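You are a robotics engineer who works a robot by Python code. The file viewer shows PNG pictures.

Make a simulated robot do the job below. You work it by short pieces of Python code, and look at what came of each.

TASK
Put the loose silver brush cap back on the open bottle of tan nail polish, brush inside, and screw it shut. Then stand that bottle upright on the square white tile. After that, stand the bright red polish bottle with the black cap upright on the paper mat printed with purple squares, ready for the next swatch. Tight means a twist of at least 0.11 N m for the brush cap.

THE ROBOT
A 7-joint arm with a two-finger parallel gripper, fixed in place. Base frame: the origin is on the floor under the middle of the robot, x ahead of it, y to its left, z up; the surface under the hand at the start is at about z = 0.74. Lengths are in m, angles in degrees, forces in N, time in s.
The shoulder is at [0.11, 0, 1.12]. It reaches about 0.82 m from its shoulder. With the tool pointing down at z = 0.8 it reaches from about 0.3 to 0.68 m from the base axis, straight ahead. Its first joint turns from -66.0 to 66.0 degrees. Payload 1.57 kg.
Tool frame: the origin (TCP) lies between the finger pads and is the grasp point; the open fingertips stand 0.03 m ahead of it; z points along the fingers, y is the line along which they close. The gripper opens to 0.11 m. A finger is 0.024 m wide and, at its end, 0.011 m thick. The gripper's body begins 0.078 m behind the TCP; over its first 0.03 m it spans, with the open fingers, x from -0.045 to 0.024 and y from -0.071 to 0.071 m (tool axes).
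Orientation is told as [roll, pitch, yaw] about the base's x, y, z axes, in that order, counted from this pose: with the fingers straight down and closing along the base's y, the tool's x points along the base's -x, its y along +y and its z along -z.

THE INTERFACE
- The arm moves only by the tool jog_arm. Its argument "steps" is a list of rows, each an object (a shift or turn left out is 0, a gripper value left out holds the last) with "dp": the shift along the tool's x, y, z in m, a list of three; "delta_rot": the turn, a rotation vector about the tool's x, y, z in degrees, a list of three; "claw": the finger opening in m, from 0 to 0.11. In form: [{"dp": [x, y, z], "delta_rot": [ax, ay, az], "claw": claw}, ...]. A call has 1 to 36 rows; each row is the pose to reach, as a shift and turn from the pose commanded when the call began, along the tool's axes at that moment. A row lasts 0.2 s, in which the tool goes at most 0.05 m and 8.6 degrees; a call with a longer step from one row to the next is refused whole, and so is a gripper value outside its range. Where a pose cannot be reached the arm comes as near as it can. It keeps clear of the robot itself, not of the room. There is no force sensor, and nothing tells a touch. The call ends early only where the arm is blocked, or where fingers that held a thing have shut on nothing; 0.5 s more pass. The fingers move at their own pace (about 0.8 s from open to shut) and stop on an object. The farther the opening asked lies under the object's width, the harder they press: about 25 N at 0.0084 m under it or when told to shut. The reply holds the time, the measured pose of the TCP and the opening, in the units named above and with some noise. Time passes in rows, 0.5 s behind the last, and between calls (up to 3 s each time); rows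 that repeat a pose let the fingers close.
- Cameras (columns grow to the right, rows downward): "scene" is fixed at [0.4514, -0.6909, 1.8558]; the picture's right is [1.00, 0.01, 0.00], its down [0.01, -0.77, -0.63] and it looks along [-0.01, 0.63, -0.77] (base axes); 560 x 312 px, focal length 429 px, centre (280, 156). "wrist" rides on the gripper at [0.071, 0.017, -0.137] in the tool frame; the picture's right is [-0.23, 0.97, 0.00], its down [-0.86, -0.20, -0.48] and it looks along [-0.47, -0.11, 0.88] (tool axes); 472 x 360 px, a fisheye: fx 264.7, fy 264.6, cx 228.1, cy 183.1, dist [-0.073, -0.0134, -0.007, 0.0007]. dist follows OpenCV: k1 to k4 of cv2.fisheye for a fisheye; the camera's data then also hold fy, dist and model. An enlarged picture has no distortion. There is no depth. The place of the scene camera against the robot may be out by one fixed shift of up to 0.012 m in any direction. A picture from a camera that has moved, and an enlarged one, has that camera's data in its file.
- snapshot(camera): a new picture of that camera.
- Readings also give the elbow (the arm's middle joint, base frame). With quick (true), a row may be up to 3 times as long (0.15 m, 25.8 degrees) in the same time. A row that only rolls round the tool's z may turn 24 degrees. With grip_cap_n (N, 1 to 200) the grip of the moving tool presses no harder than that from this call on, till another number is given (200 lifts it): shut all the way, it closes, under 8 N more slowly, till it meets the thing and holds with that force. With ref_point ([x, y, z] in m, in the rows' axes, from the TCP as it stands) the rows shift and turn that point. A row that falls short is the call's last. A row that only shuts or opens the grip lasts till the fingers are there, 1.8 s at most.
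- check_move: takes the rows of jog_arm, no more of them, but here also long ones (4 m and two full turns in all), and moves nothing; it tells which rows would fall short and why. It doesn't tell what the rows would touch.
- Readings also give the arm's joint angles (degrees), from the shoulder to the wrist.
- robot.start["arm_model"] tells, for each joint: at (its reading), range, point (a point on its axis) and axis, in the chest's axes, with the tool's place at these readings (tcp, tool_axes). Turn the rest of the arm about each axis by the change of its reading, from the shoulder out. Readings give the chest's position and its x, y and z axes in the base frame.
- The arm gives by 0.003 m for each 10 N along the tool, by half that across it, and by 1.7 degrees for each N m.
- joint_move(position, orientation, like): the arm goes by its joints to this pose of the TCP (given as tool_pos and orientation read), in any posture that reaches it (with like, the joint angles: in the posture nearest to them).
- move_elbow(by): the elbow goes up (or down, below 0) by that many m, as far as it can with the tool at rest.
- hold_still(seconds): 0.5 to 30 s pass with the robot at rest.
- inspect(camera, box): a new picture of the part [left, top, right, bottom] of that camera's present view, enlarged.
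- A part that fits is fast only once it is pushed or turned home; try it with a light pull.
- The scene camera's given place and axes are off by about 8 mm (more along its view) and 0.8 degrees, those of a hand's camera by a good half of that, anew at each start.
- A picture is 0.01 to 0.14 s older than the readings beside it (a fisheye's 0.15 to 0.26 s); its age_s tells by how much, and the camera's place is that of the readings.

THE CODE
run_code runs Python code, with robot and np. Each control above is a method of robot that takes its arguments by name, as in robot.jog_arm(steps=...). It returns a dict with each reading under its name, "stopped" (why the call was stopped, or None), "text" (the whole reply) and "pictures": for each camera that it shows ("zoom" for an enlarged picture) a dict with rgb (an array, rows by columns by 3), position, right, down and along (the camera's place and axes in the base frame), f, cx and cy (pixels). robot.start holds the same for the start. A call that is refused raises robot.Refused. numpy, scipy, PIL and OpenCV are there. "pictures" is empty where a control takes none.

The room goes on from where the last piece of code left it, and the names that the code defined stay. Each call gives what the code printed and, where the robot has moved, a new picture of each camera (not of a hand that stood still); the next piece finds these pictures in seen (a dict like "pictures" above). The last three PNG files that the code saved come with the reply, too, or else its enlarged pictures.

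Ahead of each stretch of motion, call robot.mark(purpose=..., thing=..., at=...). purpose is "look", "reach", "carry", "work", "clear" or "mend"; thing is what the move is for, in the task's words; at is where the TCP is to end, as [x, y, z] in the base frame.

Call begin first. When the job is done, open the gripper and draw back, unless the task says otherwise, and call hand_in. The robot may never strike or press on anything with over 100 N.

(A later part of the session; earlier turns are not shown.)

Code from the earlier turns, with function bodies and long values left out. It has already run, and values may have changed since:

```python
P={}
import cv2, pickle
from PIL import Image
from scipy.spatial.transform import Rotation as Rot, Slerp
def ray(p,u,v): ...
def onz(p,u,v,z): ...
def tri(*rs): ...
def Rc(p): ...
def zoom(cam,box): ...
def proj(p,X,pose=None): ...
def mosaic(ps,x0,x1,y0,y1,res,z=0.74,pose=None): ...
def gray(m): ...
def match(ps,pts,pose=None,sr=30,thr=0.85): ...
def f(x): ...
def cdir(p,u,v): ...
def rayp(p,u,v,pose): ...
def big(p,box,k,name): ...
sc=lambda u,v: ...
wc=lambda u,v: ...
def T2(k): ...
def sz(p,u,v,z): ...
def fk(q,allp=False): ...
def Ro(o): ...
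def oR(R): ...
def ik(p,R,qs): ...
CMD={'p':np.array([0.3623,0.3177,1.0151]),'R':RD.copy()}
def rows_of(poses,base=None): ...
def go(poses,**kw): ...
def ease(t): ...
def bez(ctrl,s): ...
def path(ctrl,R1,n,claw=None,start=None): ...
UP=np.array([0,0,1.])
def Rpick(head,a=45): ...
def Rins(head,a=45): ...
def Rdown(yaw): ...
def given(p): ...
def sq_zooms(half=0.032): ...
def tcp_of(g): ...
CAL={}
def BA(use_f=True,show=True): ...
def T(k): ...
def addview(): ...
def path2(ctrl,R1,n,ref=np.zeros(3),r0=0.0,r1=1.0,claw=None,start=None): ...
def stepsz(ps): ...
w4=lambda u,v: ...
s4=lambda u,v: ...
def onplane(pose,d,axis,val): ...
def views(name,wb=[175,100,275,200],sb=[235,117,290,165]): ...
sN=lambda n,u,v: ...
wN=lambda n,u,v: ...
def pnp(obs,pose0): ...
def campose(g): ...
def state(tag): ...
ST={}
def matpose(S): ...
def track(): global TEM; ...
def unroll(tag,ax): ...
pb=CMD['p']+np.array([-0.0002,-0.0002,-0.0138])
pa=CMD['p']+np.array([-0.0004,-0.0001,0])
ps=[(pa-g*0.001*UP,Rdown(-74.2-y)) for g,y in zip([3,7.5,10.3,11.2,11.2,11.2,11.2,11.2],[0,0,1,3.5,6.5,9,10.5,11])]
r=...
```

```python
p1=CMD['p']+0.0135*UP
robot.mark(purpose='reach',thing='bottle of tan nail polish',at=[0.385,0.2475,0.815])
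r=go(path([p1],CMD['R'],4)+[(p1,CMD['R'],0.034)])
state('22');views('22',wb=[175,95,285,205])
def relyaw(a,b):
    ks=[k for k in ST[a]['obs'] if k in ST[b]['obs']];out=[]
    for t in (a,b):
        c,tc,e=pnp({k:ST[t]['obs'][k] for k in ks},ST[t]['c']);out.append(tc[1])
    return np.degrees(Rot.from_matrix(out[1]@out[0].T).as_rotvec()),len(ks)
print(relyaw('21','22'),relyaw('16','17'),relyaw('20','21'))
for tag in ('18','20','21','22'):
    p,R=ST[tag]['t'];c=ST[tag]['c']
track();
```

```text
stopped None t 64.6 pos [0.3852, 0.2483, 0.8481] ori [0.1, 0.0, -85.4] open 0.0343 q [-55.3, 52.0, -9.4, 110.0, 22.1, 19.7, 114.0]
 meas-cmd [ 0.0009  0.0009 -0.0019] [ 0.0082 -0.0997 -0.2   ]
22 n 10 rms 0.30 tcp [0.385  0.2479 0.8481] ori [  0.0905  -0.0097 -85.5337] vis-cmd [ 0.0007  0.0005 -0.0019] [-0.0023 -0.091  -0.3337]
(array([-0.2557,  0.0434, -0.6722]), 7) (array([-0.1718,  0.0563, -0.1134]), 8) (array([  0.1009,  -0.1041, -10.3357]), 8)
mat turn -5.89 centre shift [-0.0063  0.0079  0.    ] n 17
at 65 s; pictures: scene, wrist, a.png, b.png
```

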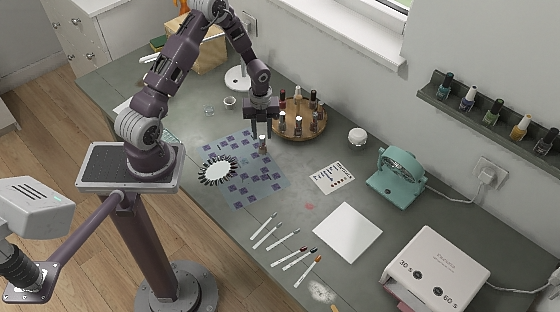

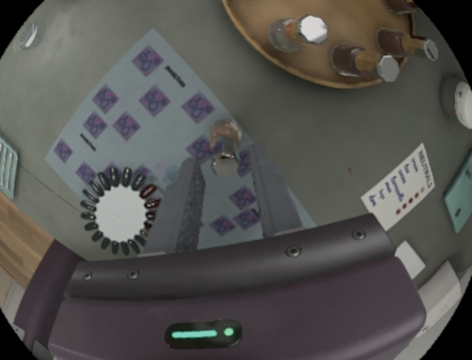

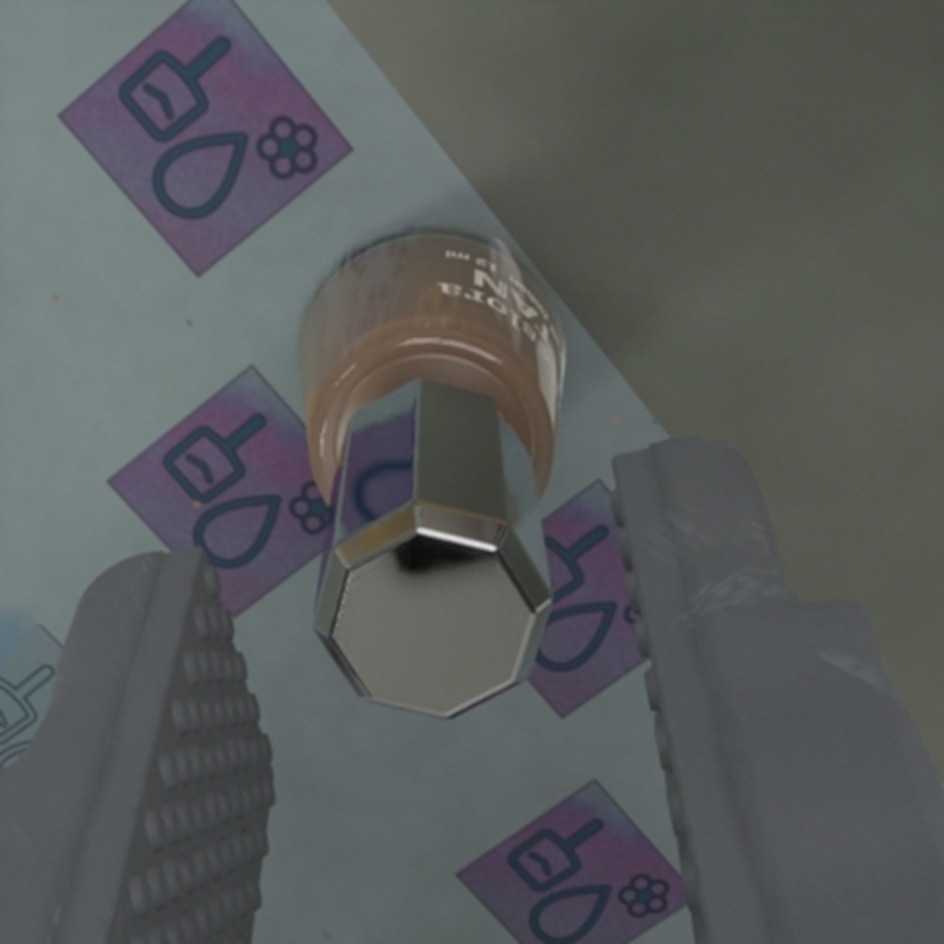

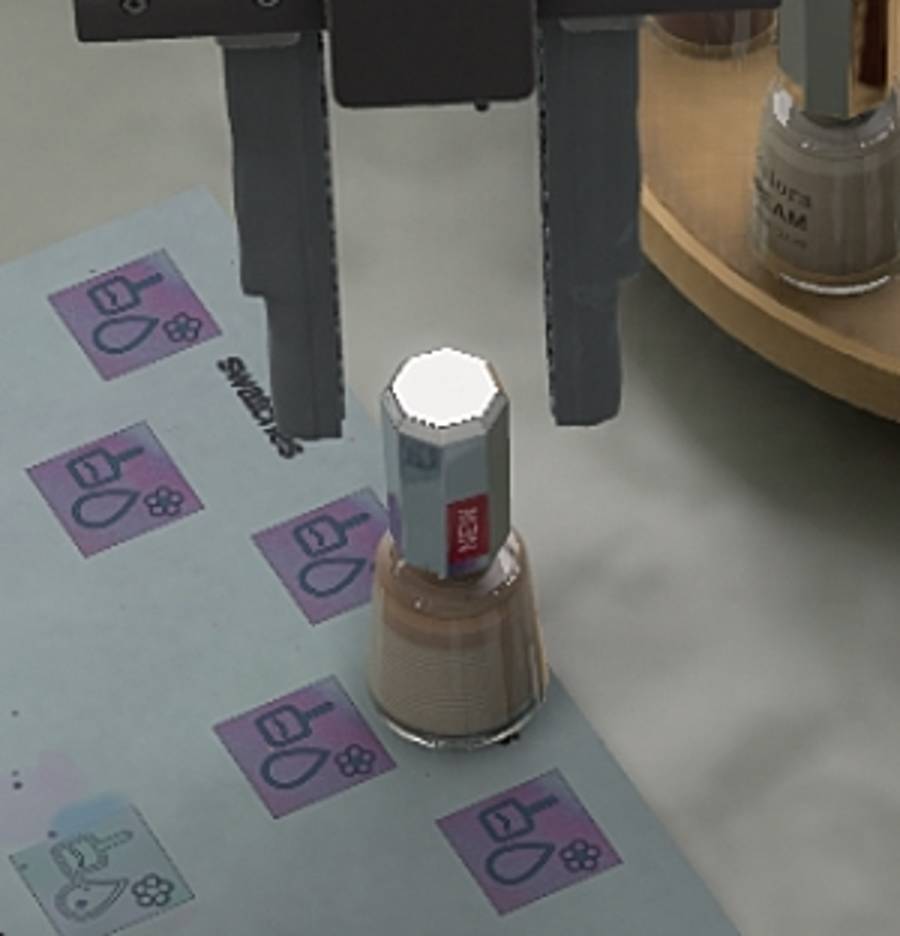

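```python
c=ST['22']['c'];p,R=ST['22']['t']
vs=np.array([onplane(c,wN('22',*uv),2,0.8172) for uv in [(419,533),(495,549),(535,612),(517,680),(447,714),(371,699),(329,638),(348,568)]]);cc=vs.mean(0)
an=np.degrees(np.angle(np.mean(np.exp(8j*np.arctan2(*(vs-cc)[:,1::-1].T)))))/8;yg=an+22.5-90
tl=np.array([T('t%d'%i)[0] for i in range(4)]);tc=tl.mean(0);print(cc,cc-p,yg,tc)
assert abs(yg+69.5)<5
pgr=np.r_[CMD['p'][:2]+(cc-p)[:2],0.816]
robot.mark(purpose='reach',thing='bottle of tan nail polish',at=[float(v) for v in pgr])
r=go(path([pgr],Rdown(yg),6)+[(pgr,Rdown(yg),0.0)],grip_cap_n=15)
zg=r['tool_pos'][2]
assert 0.017<r['opening']<0.0215 and not r['stopped']
ppl=np.r_[tc[:2],0.816+tc[2]-CAL['z']]
ps=path([pgr+0.10*UP,pgr+0.10*UP,ppl+0.10*UP,ppl+0.08*UP,ppl+0.006*UP],Rdown(yg),22)
print(stepsz(ps));ck=robot.check_move(steps=rows_of(ps+[(ppl,Rdown(yg))]))['text'];print(ck)
assert 'every row' in ck
robot.mark(purpose='carry',thing='bottle of tan nail polish',at=[float(v) for v in ppl])
r=go(ps);views('23',wb=[160,90,300,230],sb=[320,195,375,243])
```

```text
[0.3847 0.2468 0.8172] [-0.0003 -0.001  -0.0309] -67.93407787856884 [ 0.6471 -0.0602  0.7444]
stopped None t 67.1 pos [0.384, 0.2464, 0.8152] ori [0.1, 0.2, -67.9] open 0.0193 q [-51.9, 56.6, -4.4, 110.1, 16.0, 13.7, 101.8]
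 meas-cmd [ 0.      0.     -0.0008] [ 0.2229 -0.0175  0.0339]
(np.float64(0.05320628760758209), np.float64(0.0))
every row is in reach
Traceback (most recent call last):
  File "code42", line 17, in <module>
    r=go(ps);views('23',wb=[160,90,300,230],sb=[320,195,375,243])
  File "code9", line 14, in go
    r=robot.jog_arm(steps=rows_of(poses),**kw)
Refused: row 11 steps farther than a row can; nothing moved
at 67 s; pictures: scene, wrist
```

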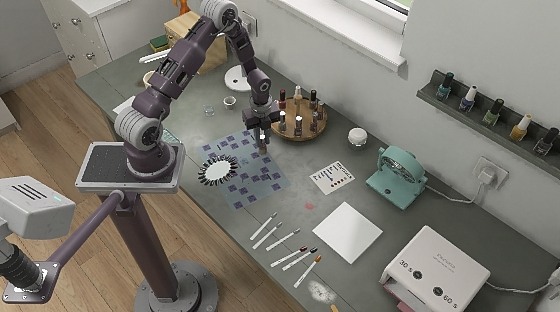

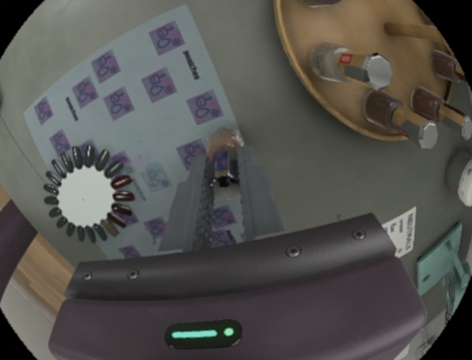

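```python
def patha(ctrl,R1,n,claw=None,r0=0.,r1=1.):
    p0,R0=CMD['p'],CMD['R'];ss=np.linspace(0,1,400);pts=np.array([bez([p0]+list(ctrl),s) for s in ss]);L=np.r_[0,np.cumsum(np.linalg.norm(np.diff(pts,axis=0),axis=1))]
    sl=Slerp([0,1],Rot.from_matrix([R0,R1]));out=[]
    for i in range(1,n+1):
        e=ease(i/n);s=np.interp(e*L[-1],L,ss);er=min(1,ease(np.clip((i/n-r0)/(r1-r0),0,1)))
        out.append((bez([p0]+list(ctrl),s),sl(er).as_matrix(),None if claw is None else claw[0]+(claw[1]-claw[0])*er))
    return out
ps=patha([pgr+0.10*UP,pgr+0.10*UP,ppl+0.10*UP,ppl+0.08*UP,ppl+0.005*UP],Rdown(yg),20);print(stepsz(ps))
robot.mark(purpose='carry',thing='bottle of tan nail polish',at=[float(v) for v in ppl])
r=go(ps);views('23',wb=[160,90,300,230],sb=[320,195,375,243])
```

```text
(np.float64(0.039374717594478026), np.float64(0.0))
stopped stopped in row 8: the held thing left the tool; the commanded pose is now the measured one t 69.0 pos [0.4403, 0.1808, 0.901] ori [0.0, 0.3, -67.9] open 0.0092 q [-40.2, 43.6, -7.0, 110.5, 11.5, 26.6, 92.7]
 meas-cmd [-0.2068  0.241   0.0753] [0.278  0.1128 0.0341]
t: 69.0
tool_pos: [0.4403, 0.1808, 0.901]
orientation: [0.0, 0.3, -67.9]
opening: 0.0092
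joint angles: [-40.2, 43.6, -7.0, 110.5, 11.5, 26.6, 92.7]
elbow: [0.3036, 0.16, 1.3491]
joints allow a turn about the tool's z of: [120.0, -340.0]
chest position: [0.1092, 0.0006, 1.1211]
chest axes: [[1.0, 0.0, 0.0], [0.0, 1.0, 0.0], [0.0, 0.0, 1.0]]
stopped in row 8: the held thing left the tool; the commanded pose is now the measured one
at 69 s; pictures: scene, wrist, a.png, b.png
```

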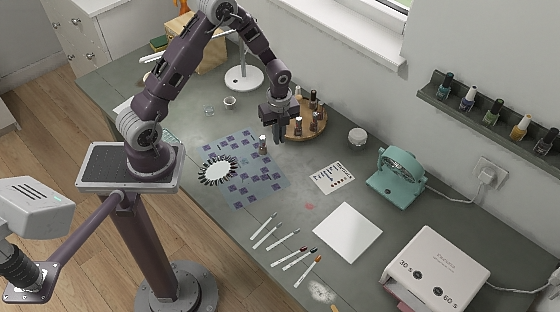

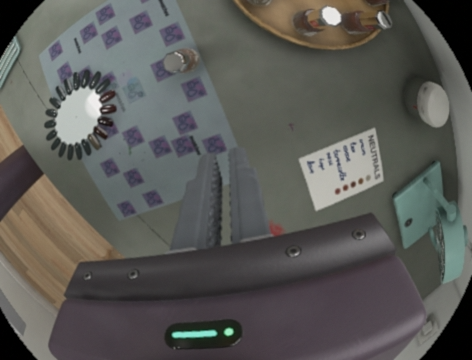

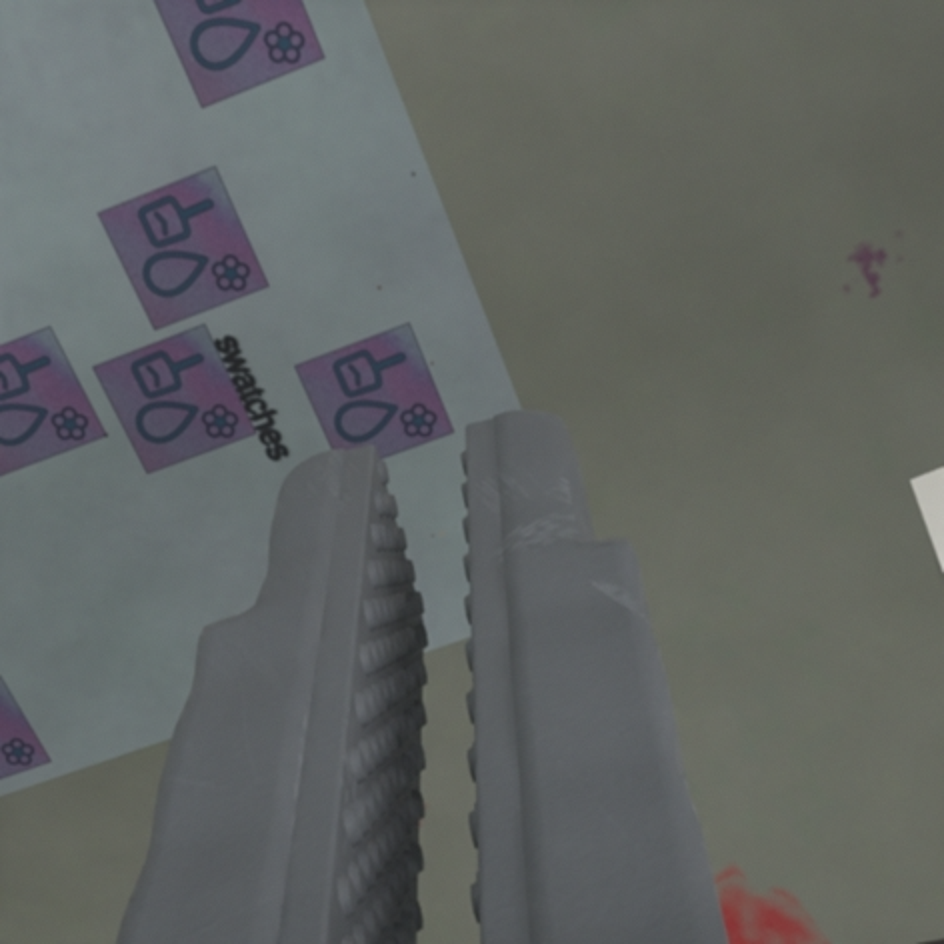

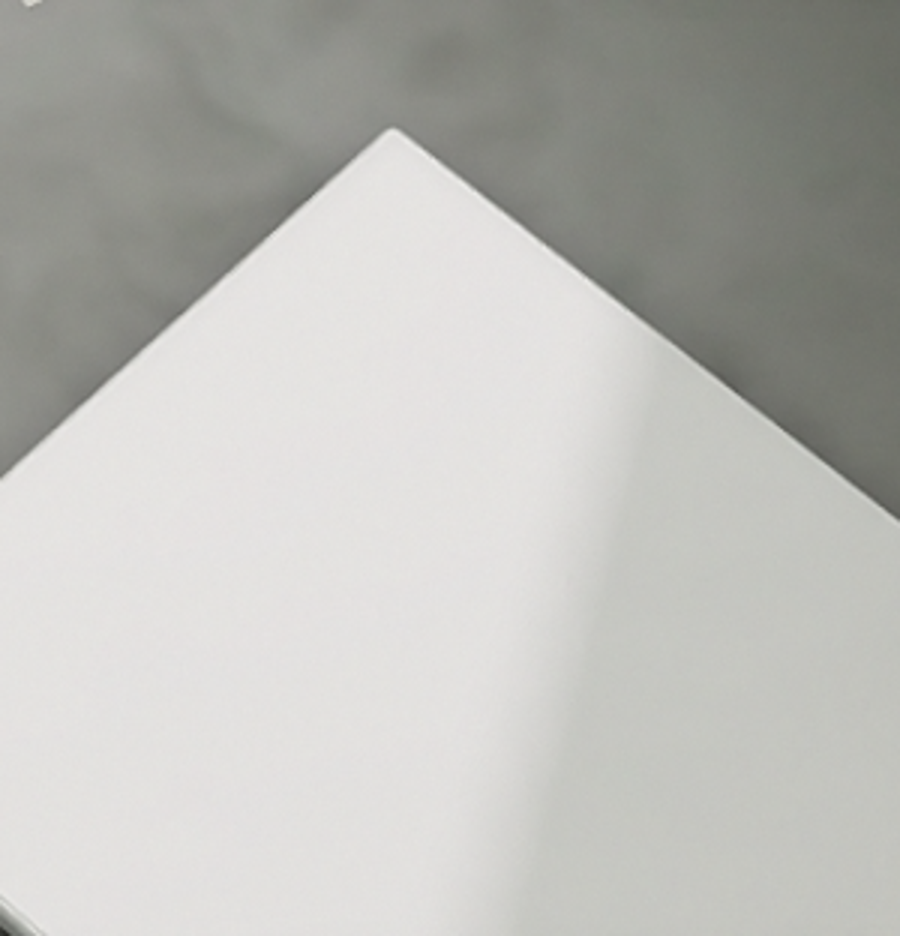

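```python
CMD['p']=np.array(r['tool_pos']);CMD['R']=Ro([0,0.15,-67.9])
track();state('24');views('24',wb=[145,25,215,95])
```

```text
mat turn -5.89 centre shift [-0.0063  0.0079  0.    ] n 17
24 n 15 rms 0.34 tcp [0.4405 0.1807 0.9019] ori [ -0.0824   0.3902 -67.985 ] vis-cmd [ 0.0002 -0.0001  0.0009] [ 0.1917  0.1666 -0.0846]
at 69 s; pictures: a.png, b.png
```

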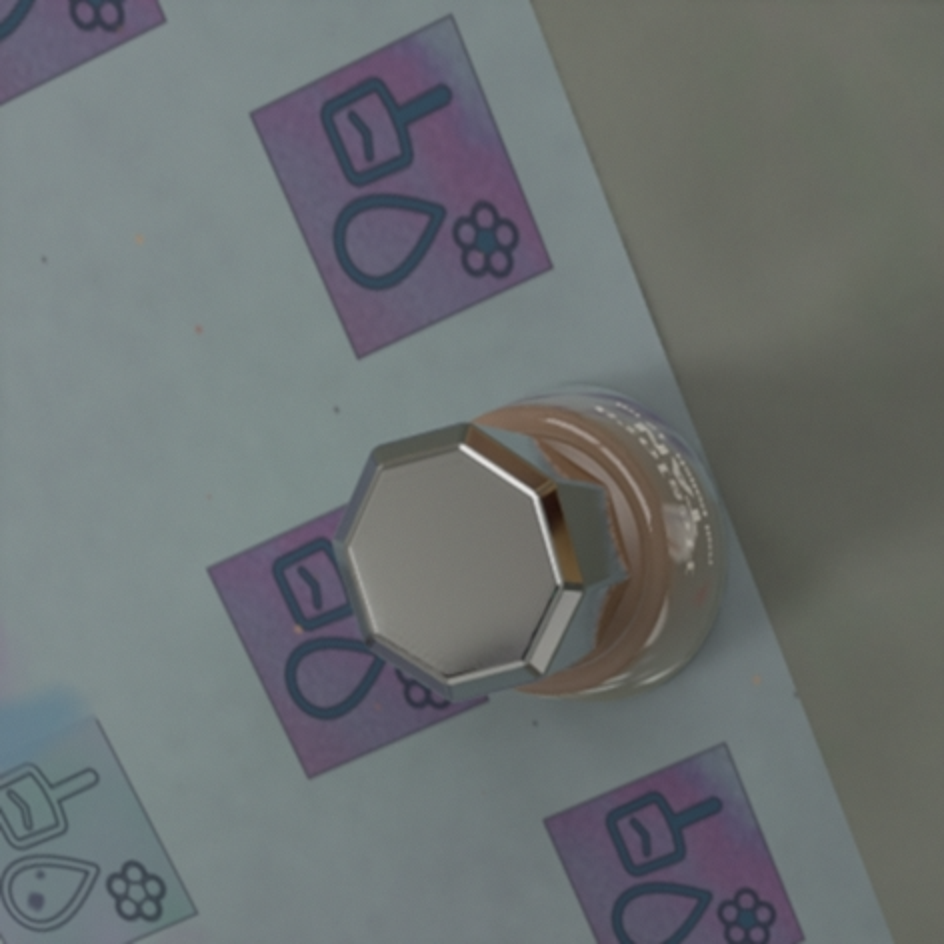

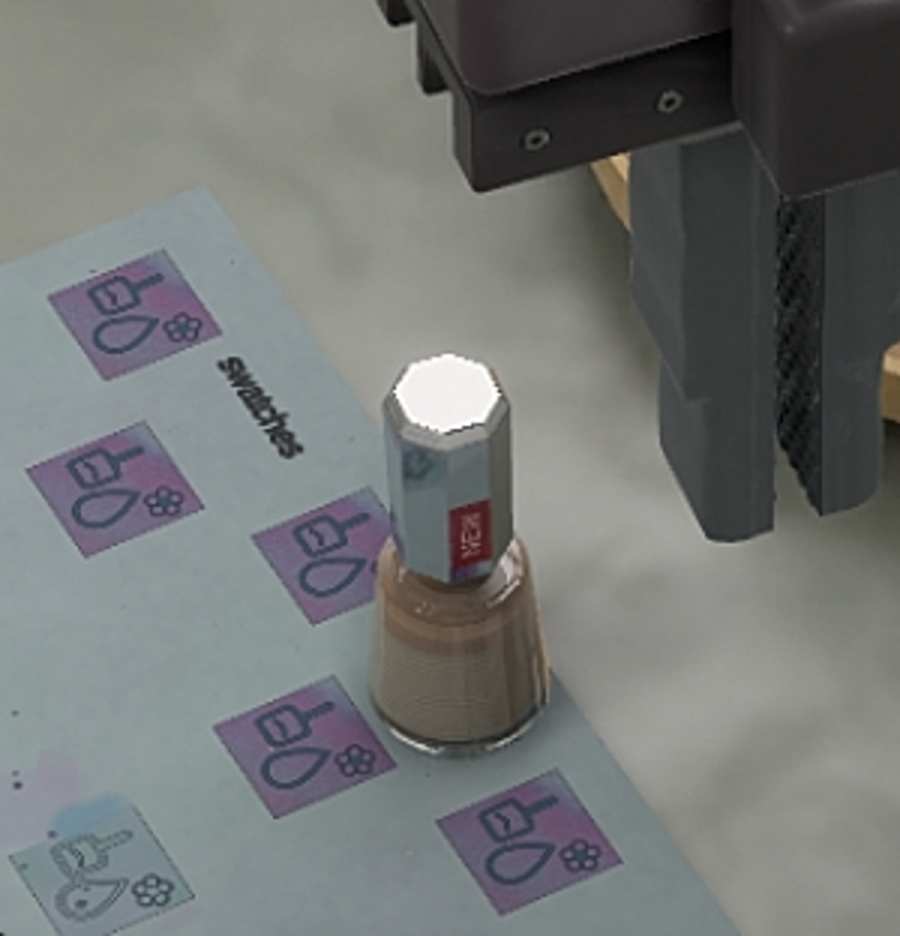

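```python
c=ST['24']['c']
vs=np.array([onplane(c,wN('24',*uv),2,0.8172) for uv in [(462,445),(537,495),(562,587),(526,660),(445,678),(372,633),(346,546),(380,467)]]);cc=vs.mean(0)
an=np.degrees(np.angle(np.mean(np.exp(8j*np.arctan2(*(vs-cc)[:,1::-1].T)))))/8;yg=an+22.5-90
print(cc,yg,onplane(CAL['pS'],sN('24',447,393),2,0.8174))
assert abs(yg+68)<8
pgr=np.r_[cc[:2]-[0.0003,0],0.814]
ps=patha([np.r_[pgr[:2],0.895],pgr+0.06*UP,pgr+0.04*UP,pgr],Rdown(yg),12)
ps=[(p,R,0.04) for p,R,_ in ps]
for p,R,_ in ps[5:]: print(p-pgr)
robot.mark(purpose='mend',thing='bottle of tan nail polish',at=[float(v) for v in pgr])
r=go(ps+[(pgr,Rdown(yg),0.0)],grip_cap_n=200)
state('25');views('25',wb=[175,110,285,220])
```

```text
[0.3851 0.2456 0.8172] -68.25303574975487 [0.3851 0.2457 0.8174]
[ 0.0096 -0.0112  0.0694]
[ 0.0024 -0.0028  0.0542]
[ 0.0003 -0.0004  0.0368]
[ 0.     -0.      0.0216]
[ 0.     -0.      0.0099]
[ 0.     -0.      0.0025]
[0. 0. 0.]
stopped None t 72.8 pos [0.3844, 0.2454, 0.8157] ori [-0.1, 0.2, -68.5] open 0.0194 q [-52.0, 56.8, -5.0, 109.7, 18.0, 14.3, 100.1]
 meas-cmd [-0.0004 -0.0002  0.0017] [ 0.1491  0.1667 -0.2468]
25 n 8 rms 0.21 tcp [0.3853 0.2454 0.8147] ori [ -0.1056   0.3207 -68.4865] vis-cmd [ 0.0005 -0.0003  0.0007] [ 0.2592  0.2163 -0.2332]
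at 73 s; pictures: scene, wrist, a.png, b.png
```

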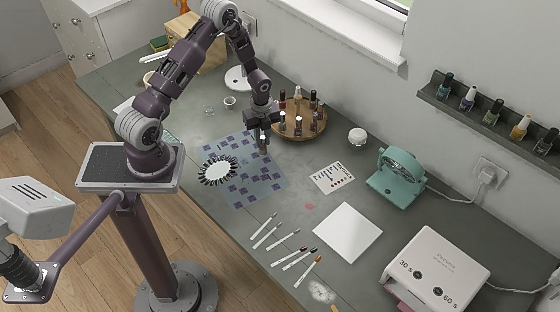

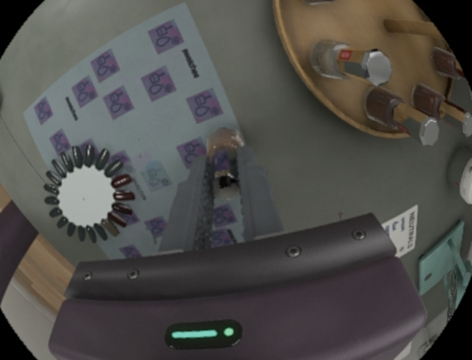

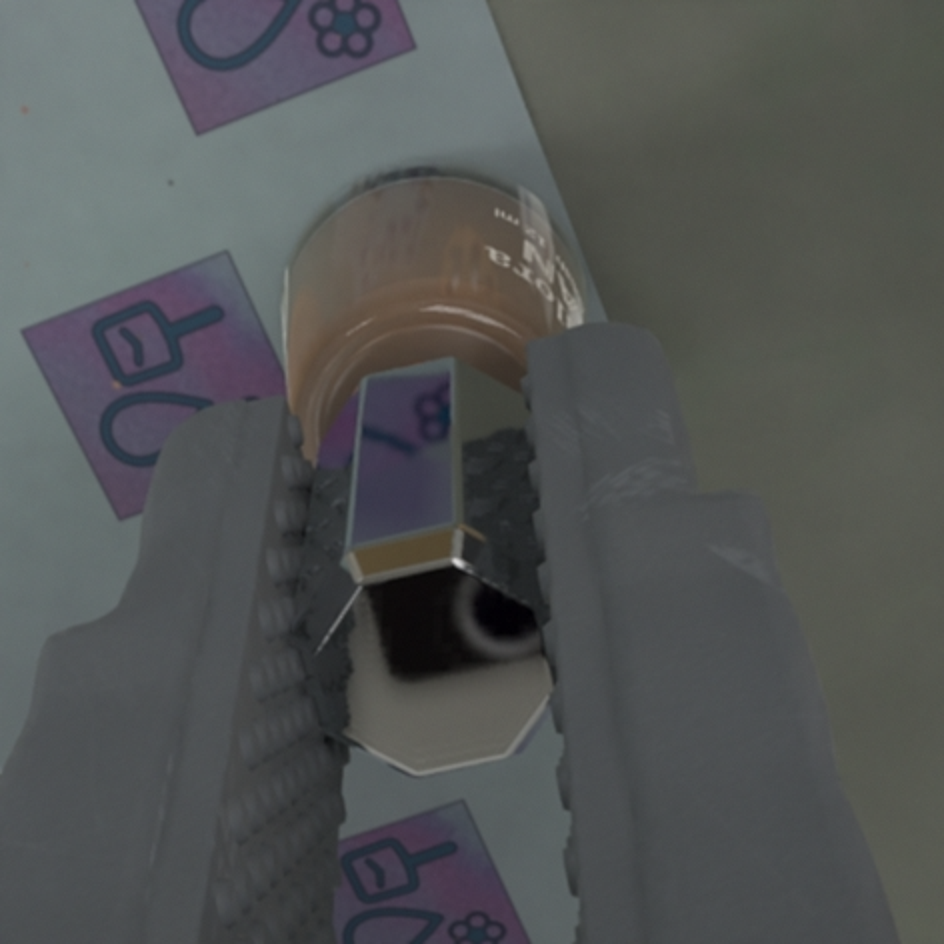

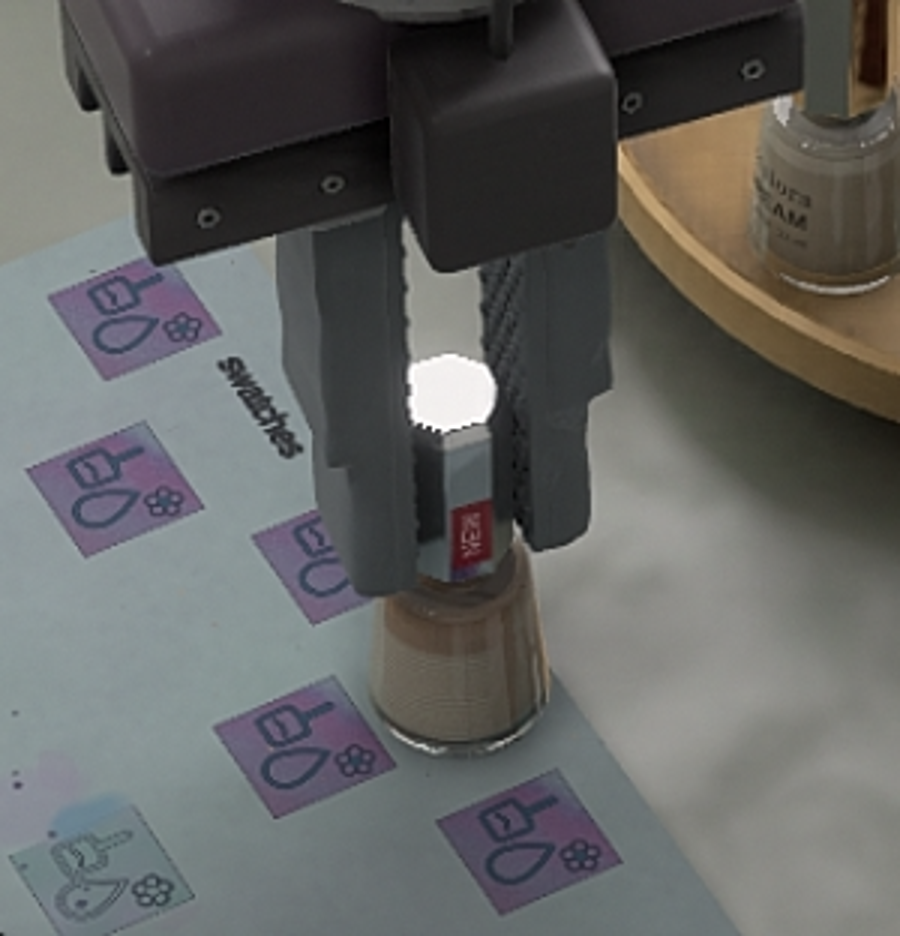

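```python
ppl=np.r_[tc[:2],0.8147+tc[2]-CAL['z']]
robot.mark(purpose='carry',thing='bottle of tan nail polish',at=[float(v) for v in ppl])
r=go([(pgr+h*UP,Rdown(yg),0.0) for h in (0.003,0.010,0.020)]);views('26',wb=[175,110,285,220])
```

```text
stopped None t 73.8 pos [0.3833, 0.2442, 0.8352] ori [-0.1, 0.2, -68.5] open 0.0194 q [-52.8, 53.6, -6.0, 110.7, 17.9, 16.7, 100.3]
 meas-cmd [-0.0015 -0.0014  0.0012] [ 0.1491  0.1667 -0.2468]
at 74 s; pictures: scene, wrist, a.png, b.png
```

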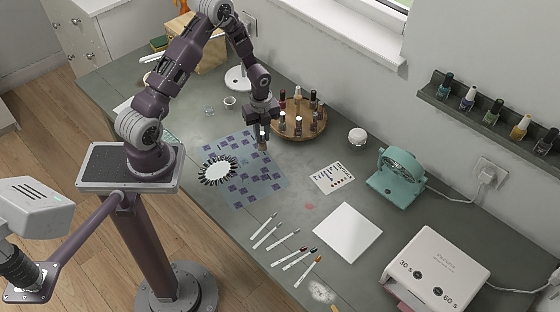

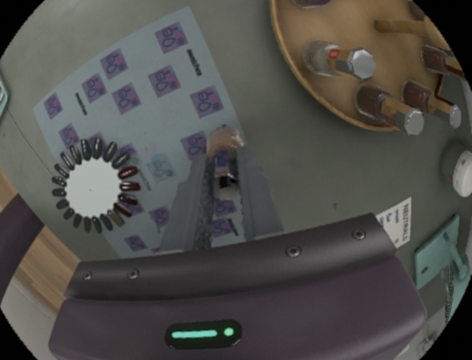

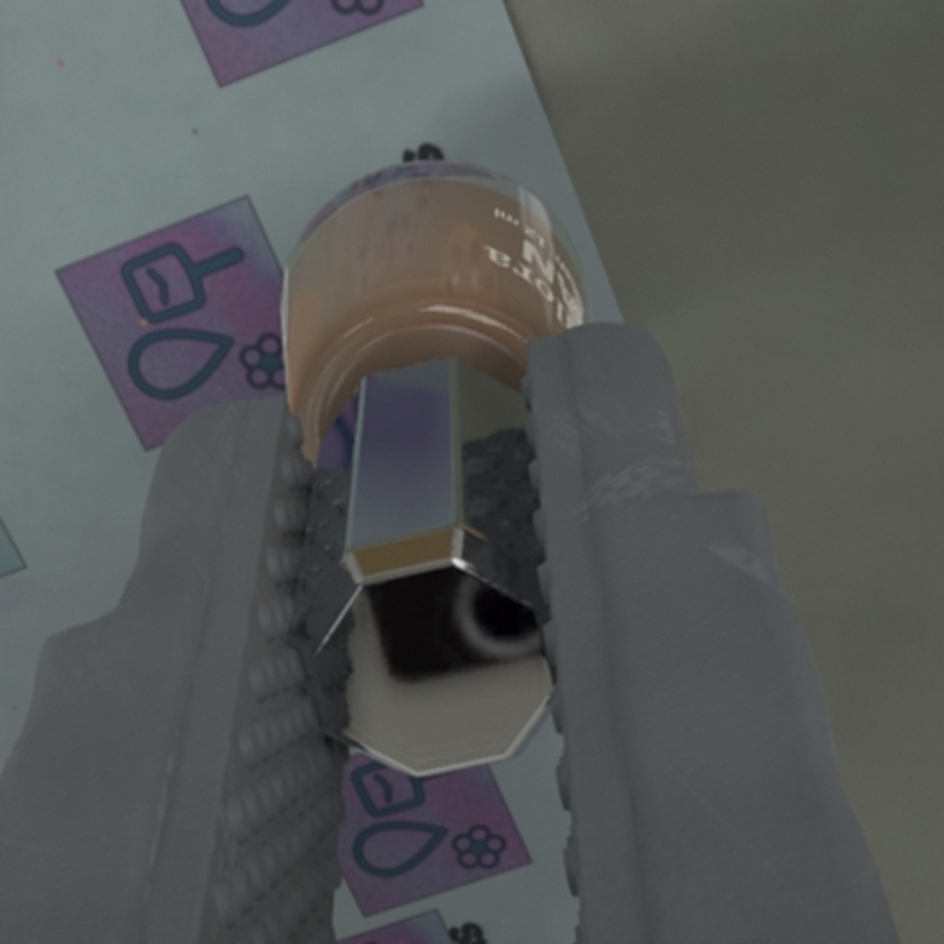

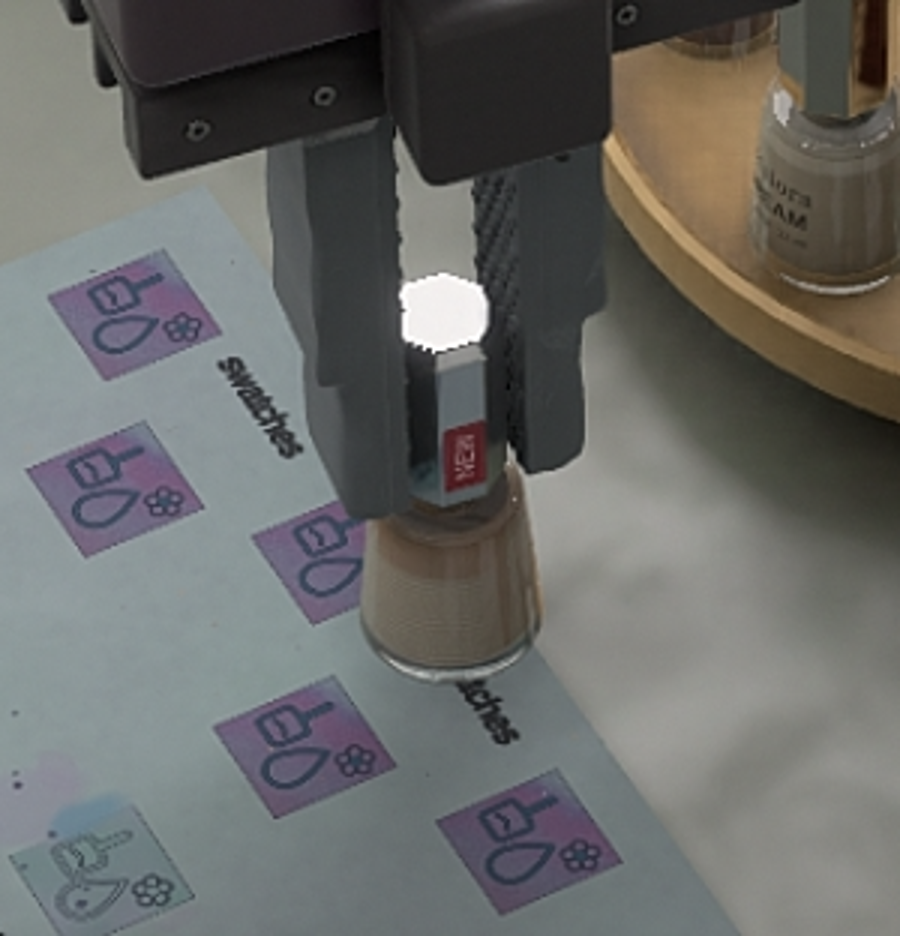

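```python
ps=patha([pgr+0.07*UP,ppl+0.08*UP,ppl+0.06*UP,ppl-0.001*UP],Rdown(yg),20);print(stepsz(ps))
robot.mark(purpose='carry',thing='bottle of tan nail polish',at=[float(v) for v in ppl])
r=go(ps);views('27',wb=[160,90,300,230],sb=[320,195,375,243])
```

```text
(np.float64(0.03512198645875818), np.float64(0.0))
stopped None t 78.0 pos [0.6472, -0.0602, 0.8219] ori [-0.1, 0.2, -68.5] open 0.0195 q [2.5, 73.9, 2.5, 54.4, -2.8, 52.0, 68.3]
 meas-cmd [ 0.0001 -0.      0.0035] [ 0.1491  0.1667 -0.2468]
at 78 s; pictures: scene, wrist, a.png, b.png
```

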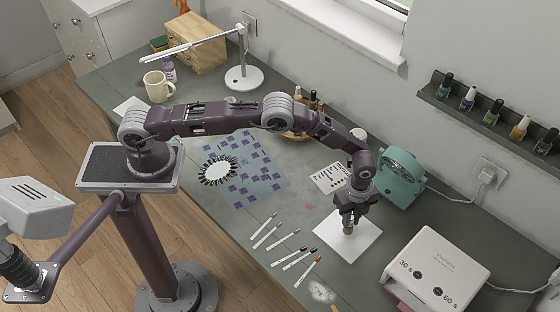

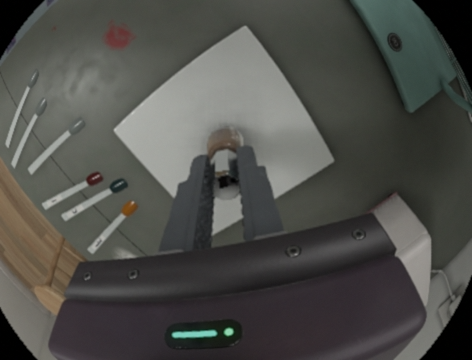

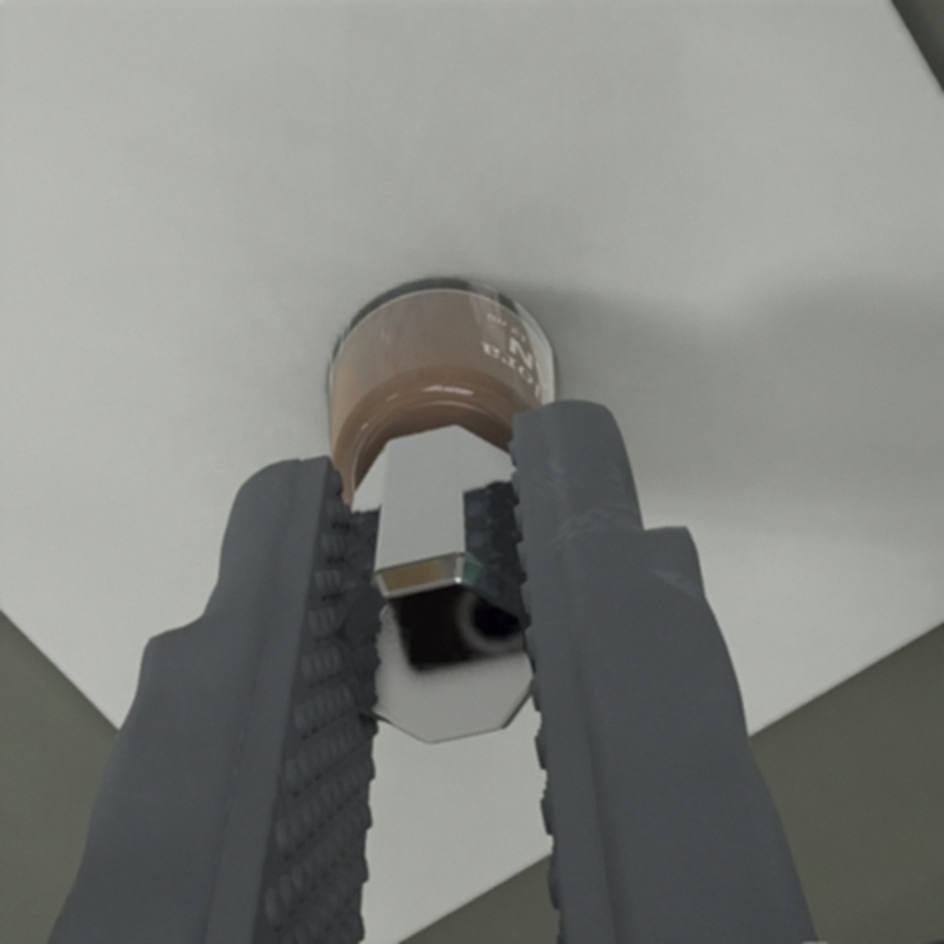

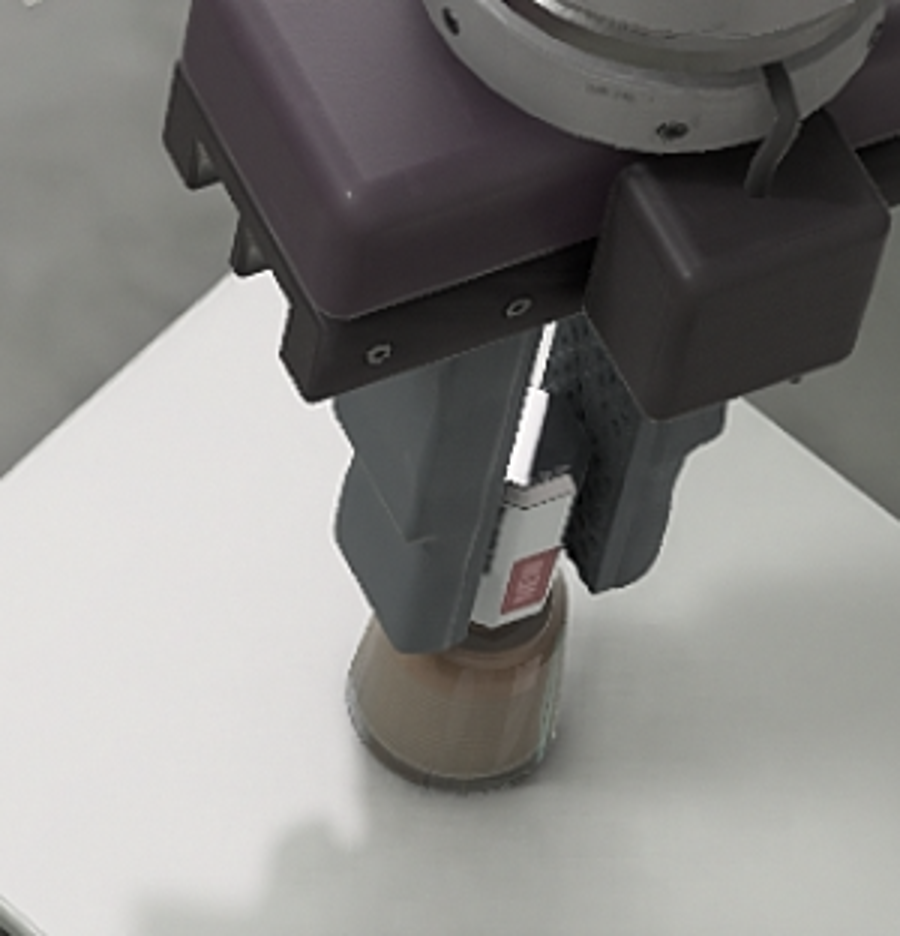

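```python
fs=robot.snapshot(camera='scene')['pictures']['scene']
sp=lambda u,v,z:onplane(CAL['pS'],cdir(fs,u,v),2,z)
w1,w2=sp(268,67,.74),sp(440,172,.74);wd=(w2-w1)/np.linalg.norm(w2-w1);wn=np.array([wd[1],-wd[0],0]);print(w1,w2,wn)
def onwall(u,v,off=0):
    o=CAL['pS'][0];d=CAL['pS'][1]@cdir(fs,u,v);return o+d*((w1+off*wn-o)@wn)/(d@wn)
s1=onwall(408,62);s2=sp(397,71,s1[2]);print('sill',s1,s2,(s2-w1)@wn)
red=T('red')[0];print('red',red,'from wall',(red-w1)@wn,'knob',T('knob')[0],'lamp pole',sp(244,75,0.755))
print('red base',onplane(CAL['pS'],cdir(P['s_red'],251,205),1,red[1]-0.0135))
prd=np.r_[red[:2],red[2]+0.001]
p0=CMD['p']+0.002*UP
ps=patha([p0+0.12*UP,p0+0.15*UP,np.r_[prd[:2],0.98],np.r_[prd[:2],0.96],prd+0.045*UP],Rdown(45),29,r0=0.1,r1=0.93);print(stepsz(ps))
for p,R,_ in ps[::2]: print(p,oR(R)[2].round(0))
print(robot.check_move(steps=rows_of(ps+[(prd,Rdown(45))]))['text'])
_=zoom('scene',[130,0,420,160])
```

```text
[0.3891 0.7025 0.74  ] [0.9738 0.168  0.74  ] [-0.6747 -0.7381  0.    ]
sill [0.8156 0.3127 1.0769] [0.7769 0.2715 1.0769] 0.05650629974738092
red [0.4509 0.4482 0.8372] from wall 0.14603366564563589 knob [0.5052 0.3928 0.8548] lamp pole [0.2959 0.6329 0.755 ]
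red base [0.4517 0.4347 0.7596]
(np.float64(0.03584598324064303), np.float64(7.37369185706458))
[ 0.6471 -0.0602  0.8204] -68.0
[ 0.647  -0.06    0.8358] -68.0
[ 0.6459 -0.0571  0.8656] -66.0
[ 0.6383 -0.0375  0.9027] -60.0
[0.6213 0.0066 0.9292] -51.0
[0.5993 0.0637 0.9451] -39.0
[0.5747 0.1274 0.9546] -26.0
[0.549  0.1939 0.9596] -11.0
[0.5236 0.2598 0.9609] 3.0
[0.4996 0.3218 0.9585] 17.0
[0.4784 0.3767 0.9518] 29.0
[0.4615 0.4207 0.9383] 38.0
[0.4521 0.4449 0.9134] 43.0
[0.4509 0.4481 0.8909] 45.0
[0.4509 0.4482 0.8832] 45.0
every row is in reach
at 78 s; pictures: scene, wrist, 761_zoom.png
```

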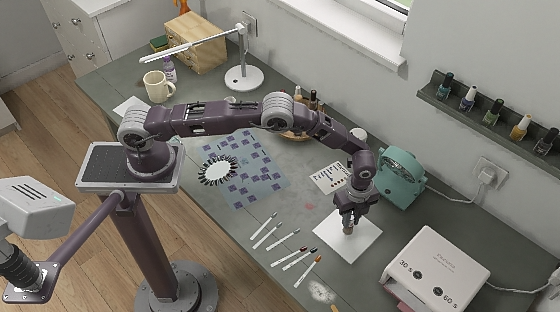

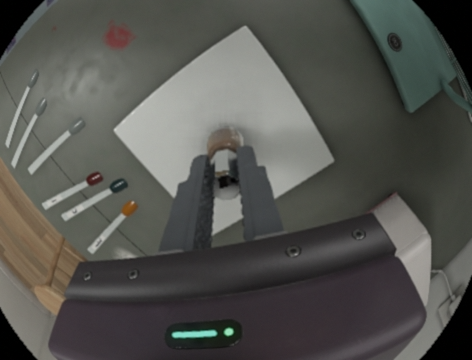

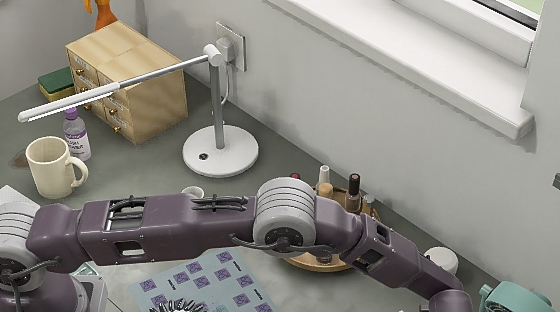

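```python
f0=robot.start['pictures']['wrist'];im=cv2.resize(f0['rgb'],None,fx=2,fy=2,interpolation=cv2.INTER_CUBIC)
s3=sp(271,0,s2[2]+0.0);print(s3,(s3-w1)@wn)
for A,B,col in ((s2,s3,(255,0,0)),(w1,w2,(0,0,255))):
    for uv in proj(f0,np.array([A+(B-A)*t for t in np.linspace(0,1,50)]),CAL['poses'][0]): cv2.circle(im,(int(uv[0]*2),int(uv[1]*2)),2,col,-1)
Image.fromarray(im).save('a.png')
```

```text
[0.4077 0.641  1.0769] 0.032863886832134884
at 78 s; pictures: a.png
```

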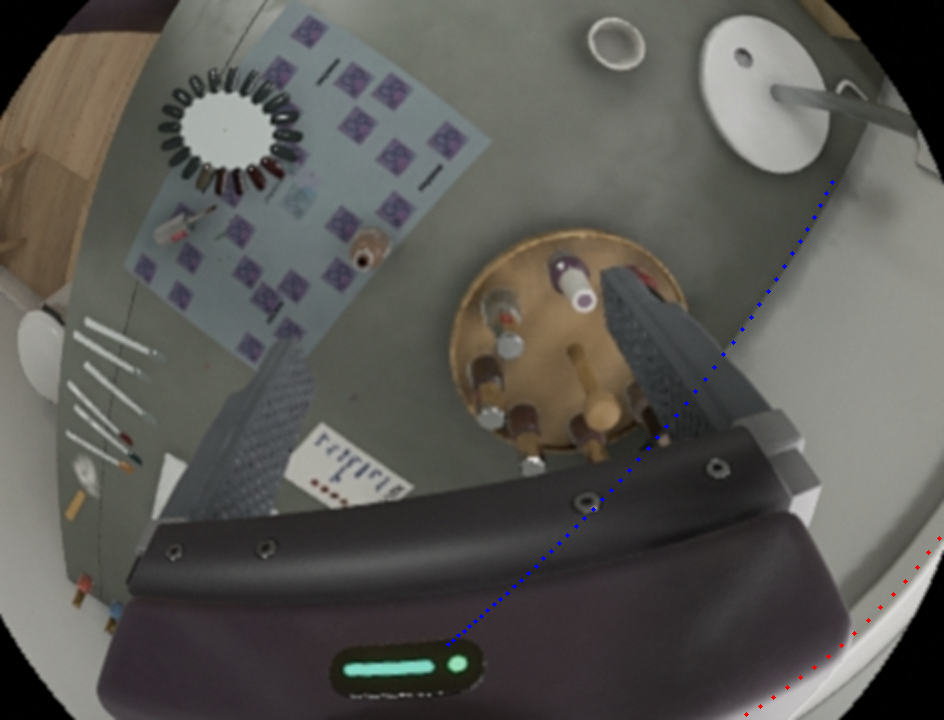

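```python
R0=CMD['R'].copy();p0=CMD['p']+0.002*UP
robot.mark(purpose='clear',thing='bottle of tan nail polish',at=[float(v) for v in p0+0.05*UP])
r=go([(p0,R0),(p0,R0,0.04)]+[(p0+h*UP,R0,0.04) for h in (0.005,0.016,0.032,0.05)])
P['s28']=zoom('scene',[320,195,375,243]);Image.fromarray(P['s28']['rgb']).save('c.png')
assert not r['stopped']
ps=patha([p0+0.12*UP,np.r_[prd[:2],0.975],np.r_[prd[:2],0.95],prd+0.045*UP],Rdown(45),26,r0=0.0,r1=0.95);print(stepsz(ps))
assert min(p[2] for p,_,_ in ps if 0.25<p[1]<0.42)>0.915
robot.mark(purpose='reach',thing='bright red polish bottle with the black cap',at=[float(v) for v in prd])
r=go(ps);state('29');views('29',wb=[165,70,295,200],sb=[258,72,313,120])
```

```text
stopped None t 80.1 pos [0.6467, -0.0595, 0.8709] ori [0.0, 0.2, -68.3] open 0.0403 q [2.4, 67.8, 2.2, 56.5, -2.3, 55.9, 68.0]
 meas-cmd [-0.0004  0.0007  0.0005] [ 0.1858  0.074  -0.047 ]
(np.float64(0.036045631959536965), np.float64(7.19616237940762))
stopped None t 85.6 pos [0.4502, 0.4466, 0.8847] ori [0.3, 0.0, 45.0] open 0.0403 q [-48.1, 71.0, 26.6, 49.7, -27.6, 64.2, 25.2]
 meas-cmd [-0.0007 -0.0016  0.0015] [ 0.2121  0.2121 -0.    ]
29 n 8 rms 0.58 tcp [0.4511 0.4478 0.8853] ori [ 0.2739  0.138  44.8556] vis-cmd [ 0.0002 -0.0004  0.0022] [ 0.0964  0.2911 -0.1447]
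at 86 s; pictures: scene, wrist, c.png, a.png, b.png
```

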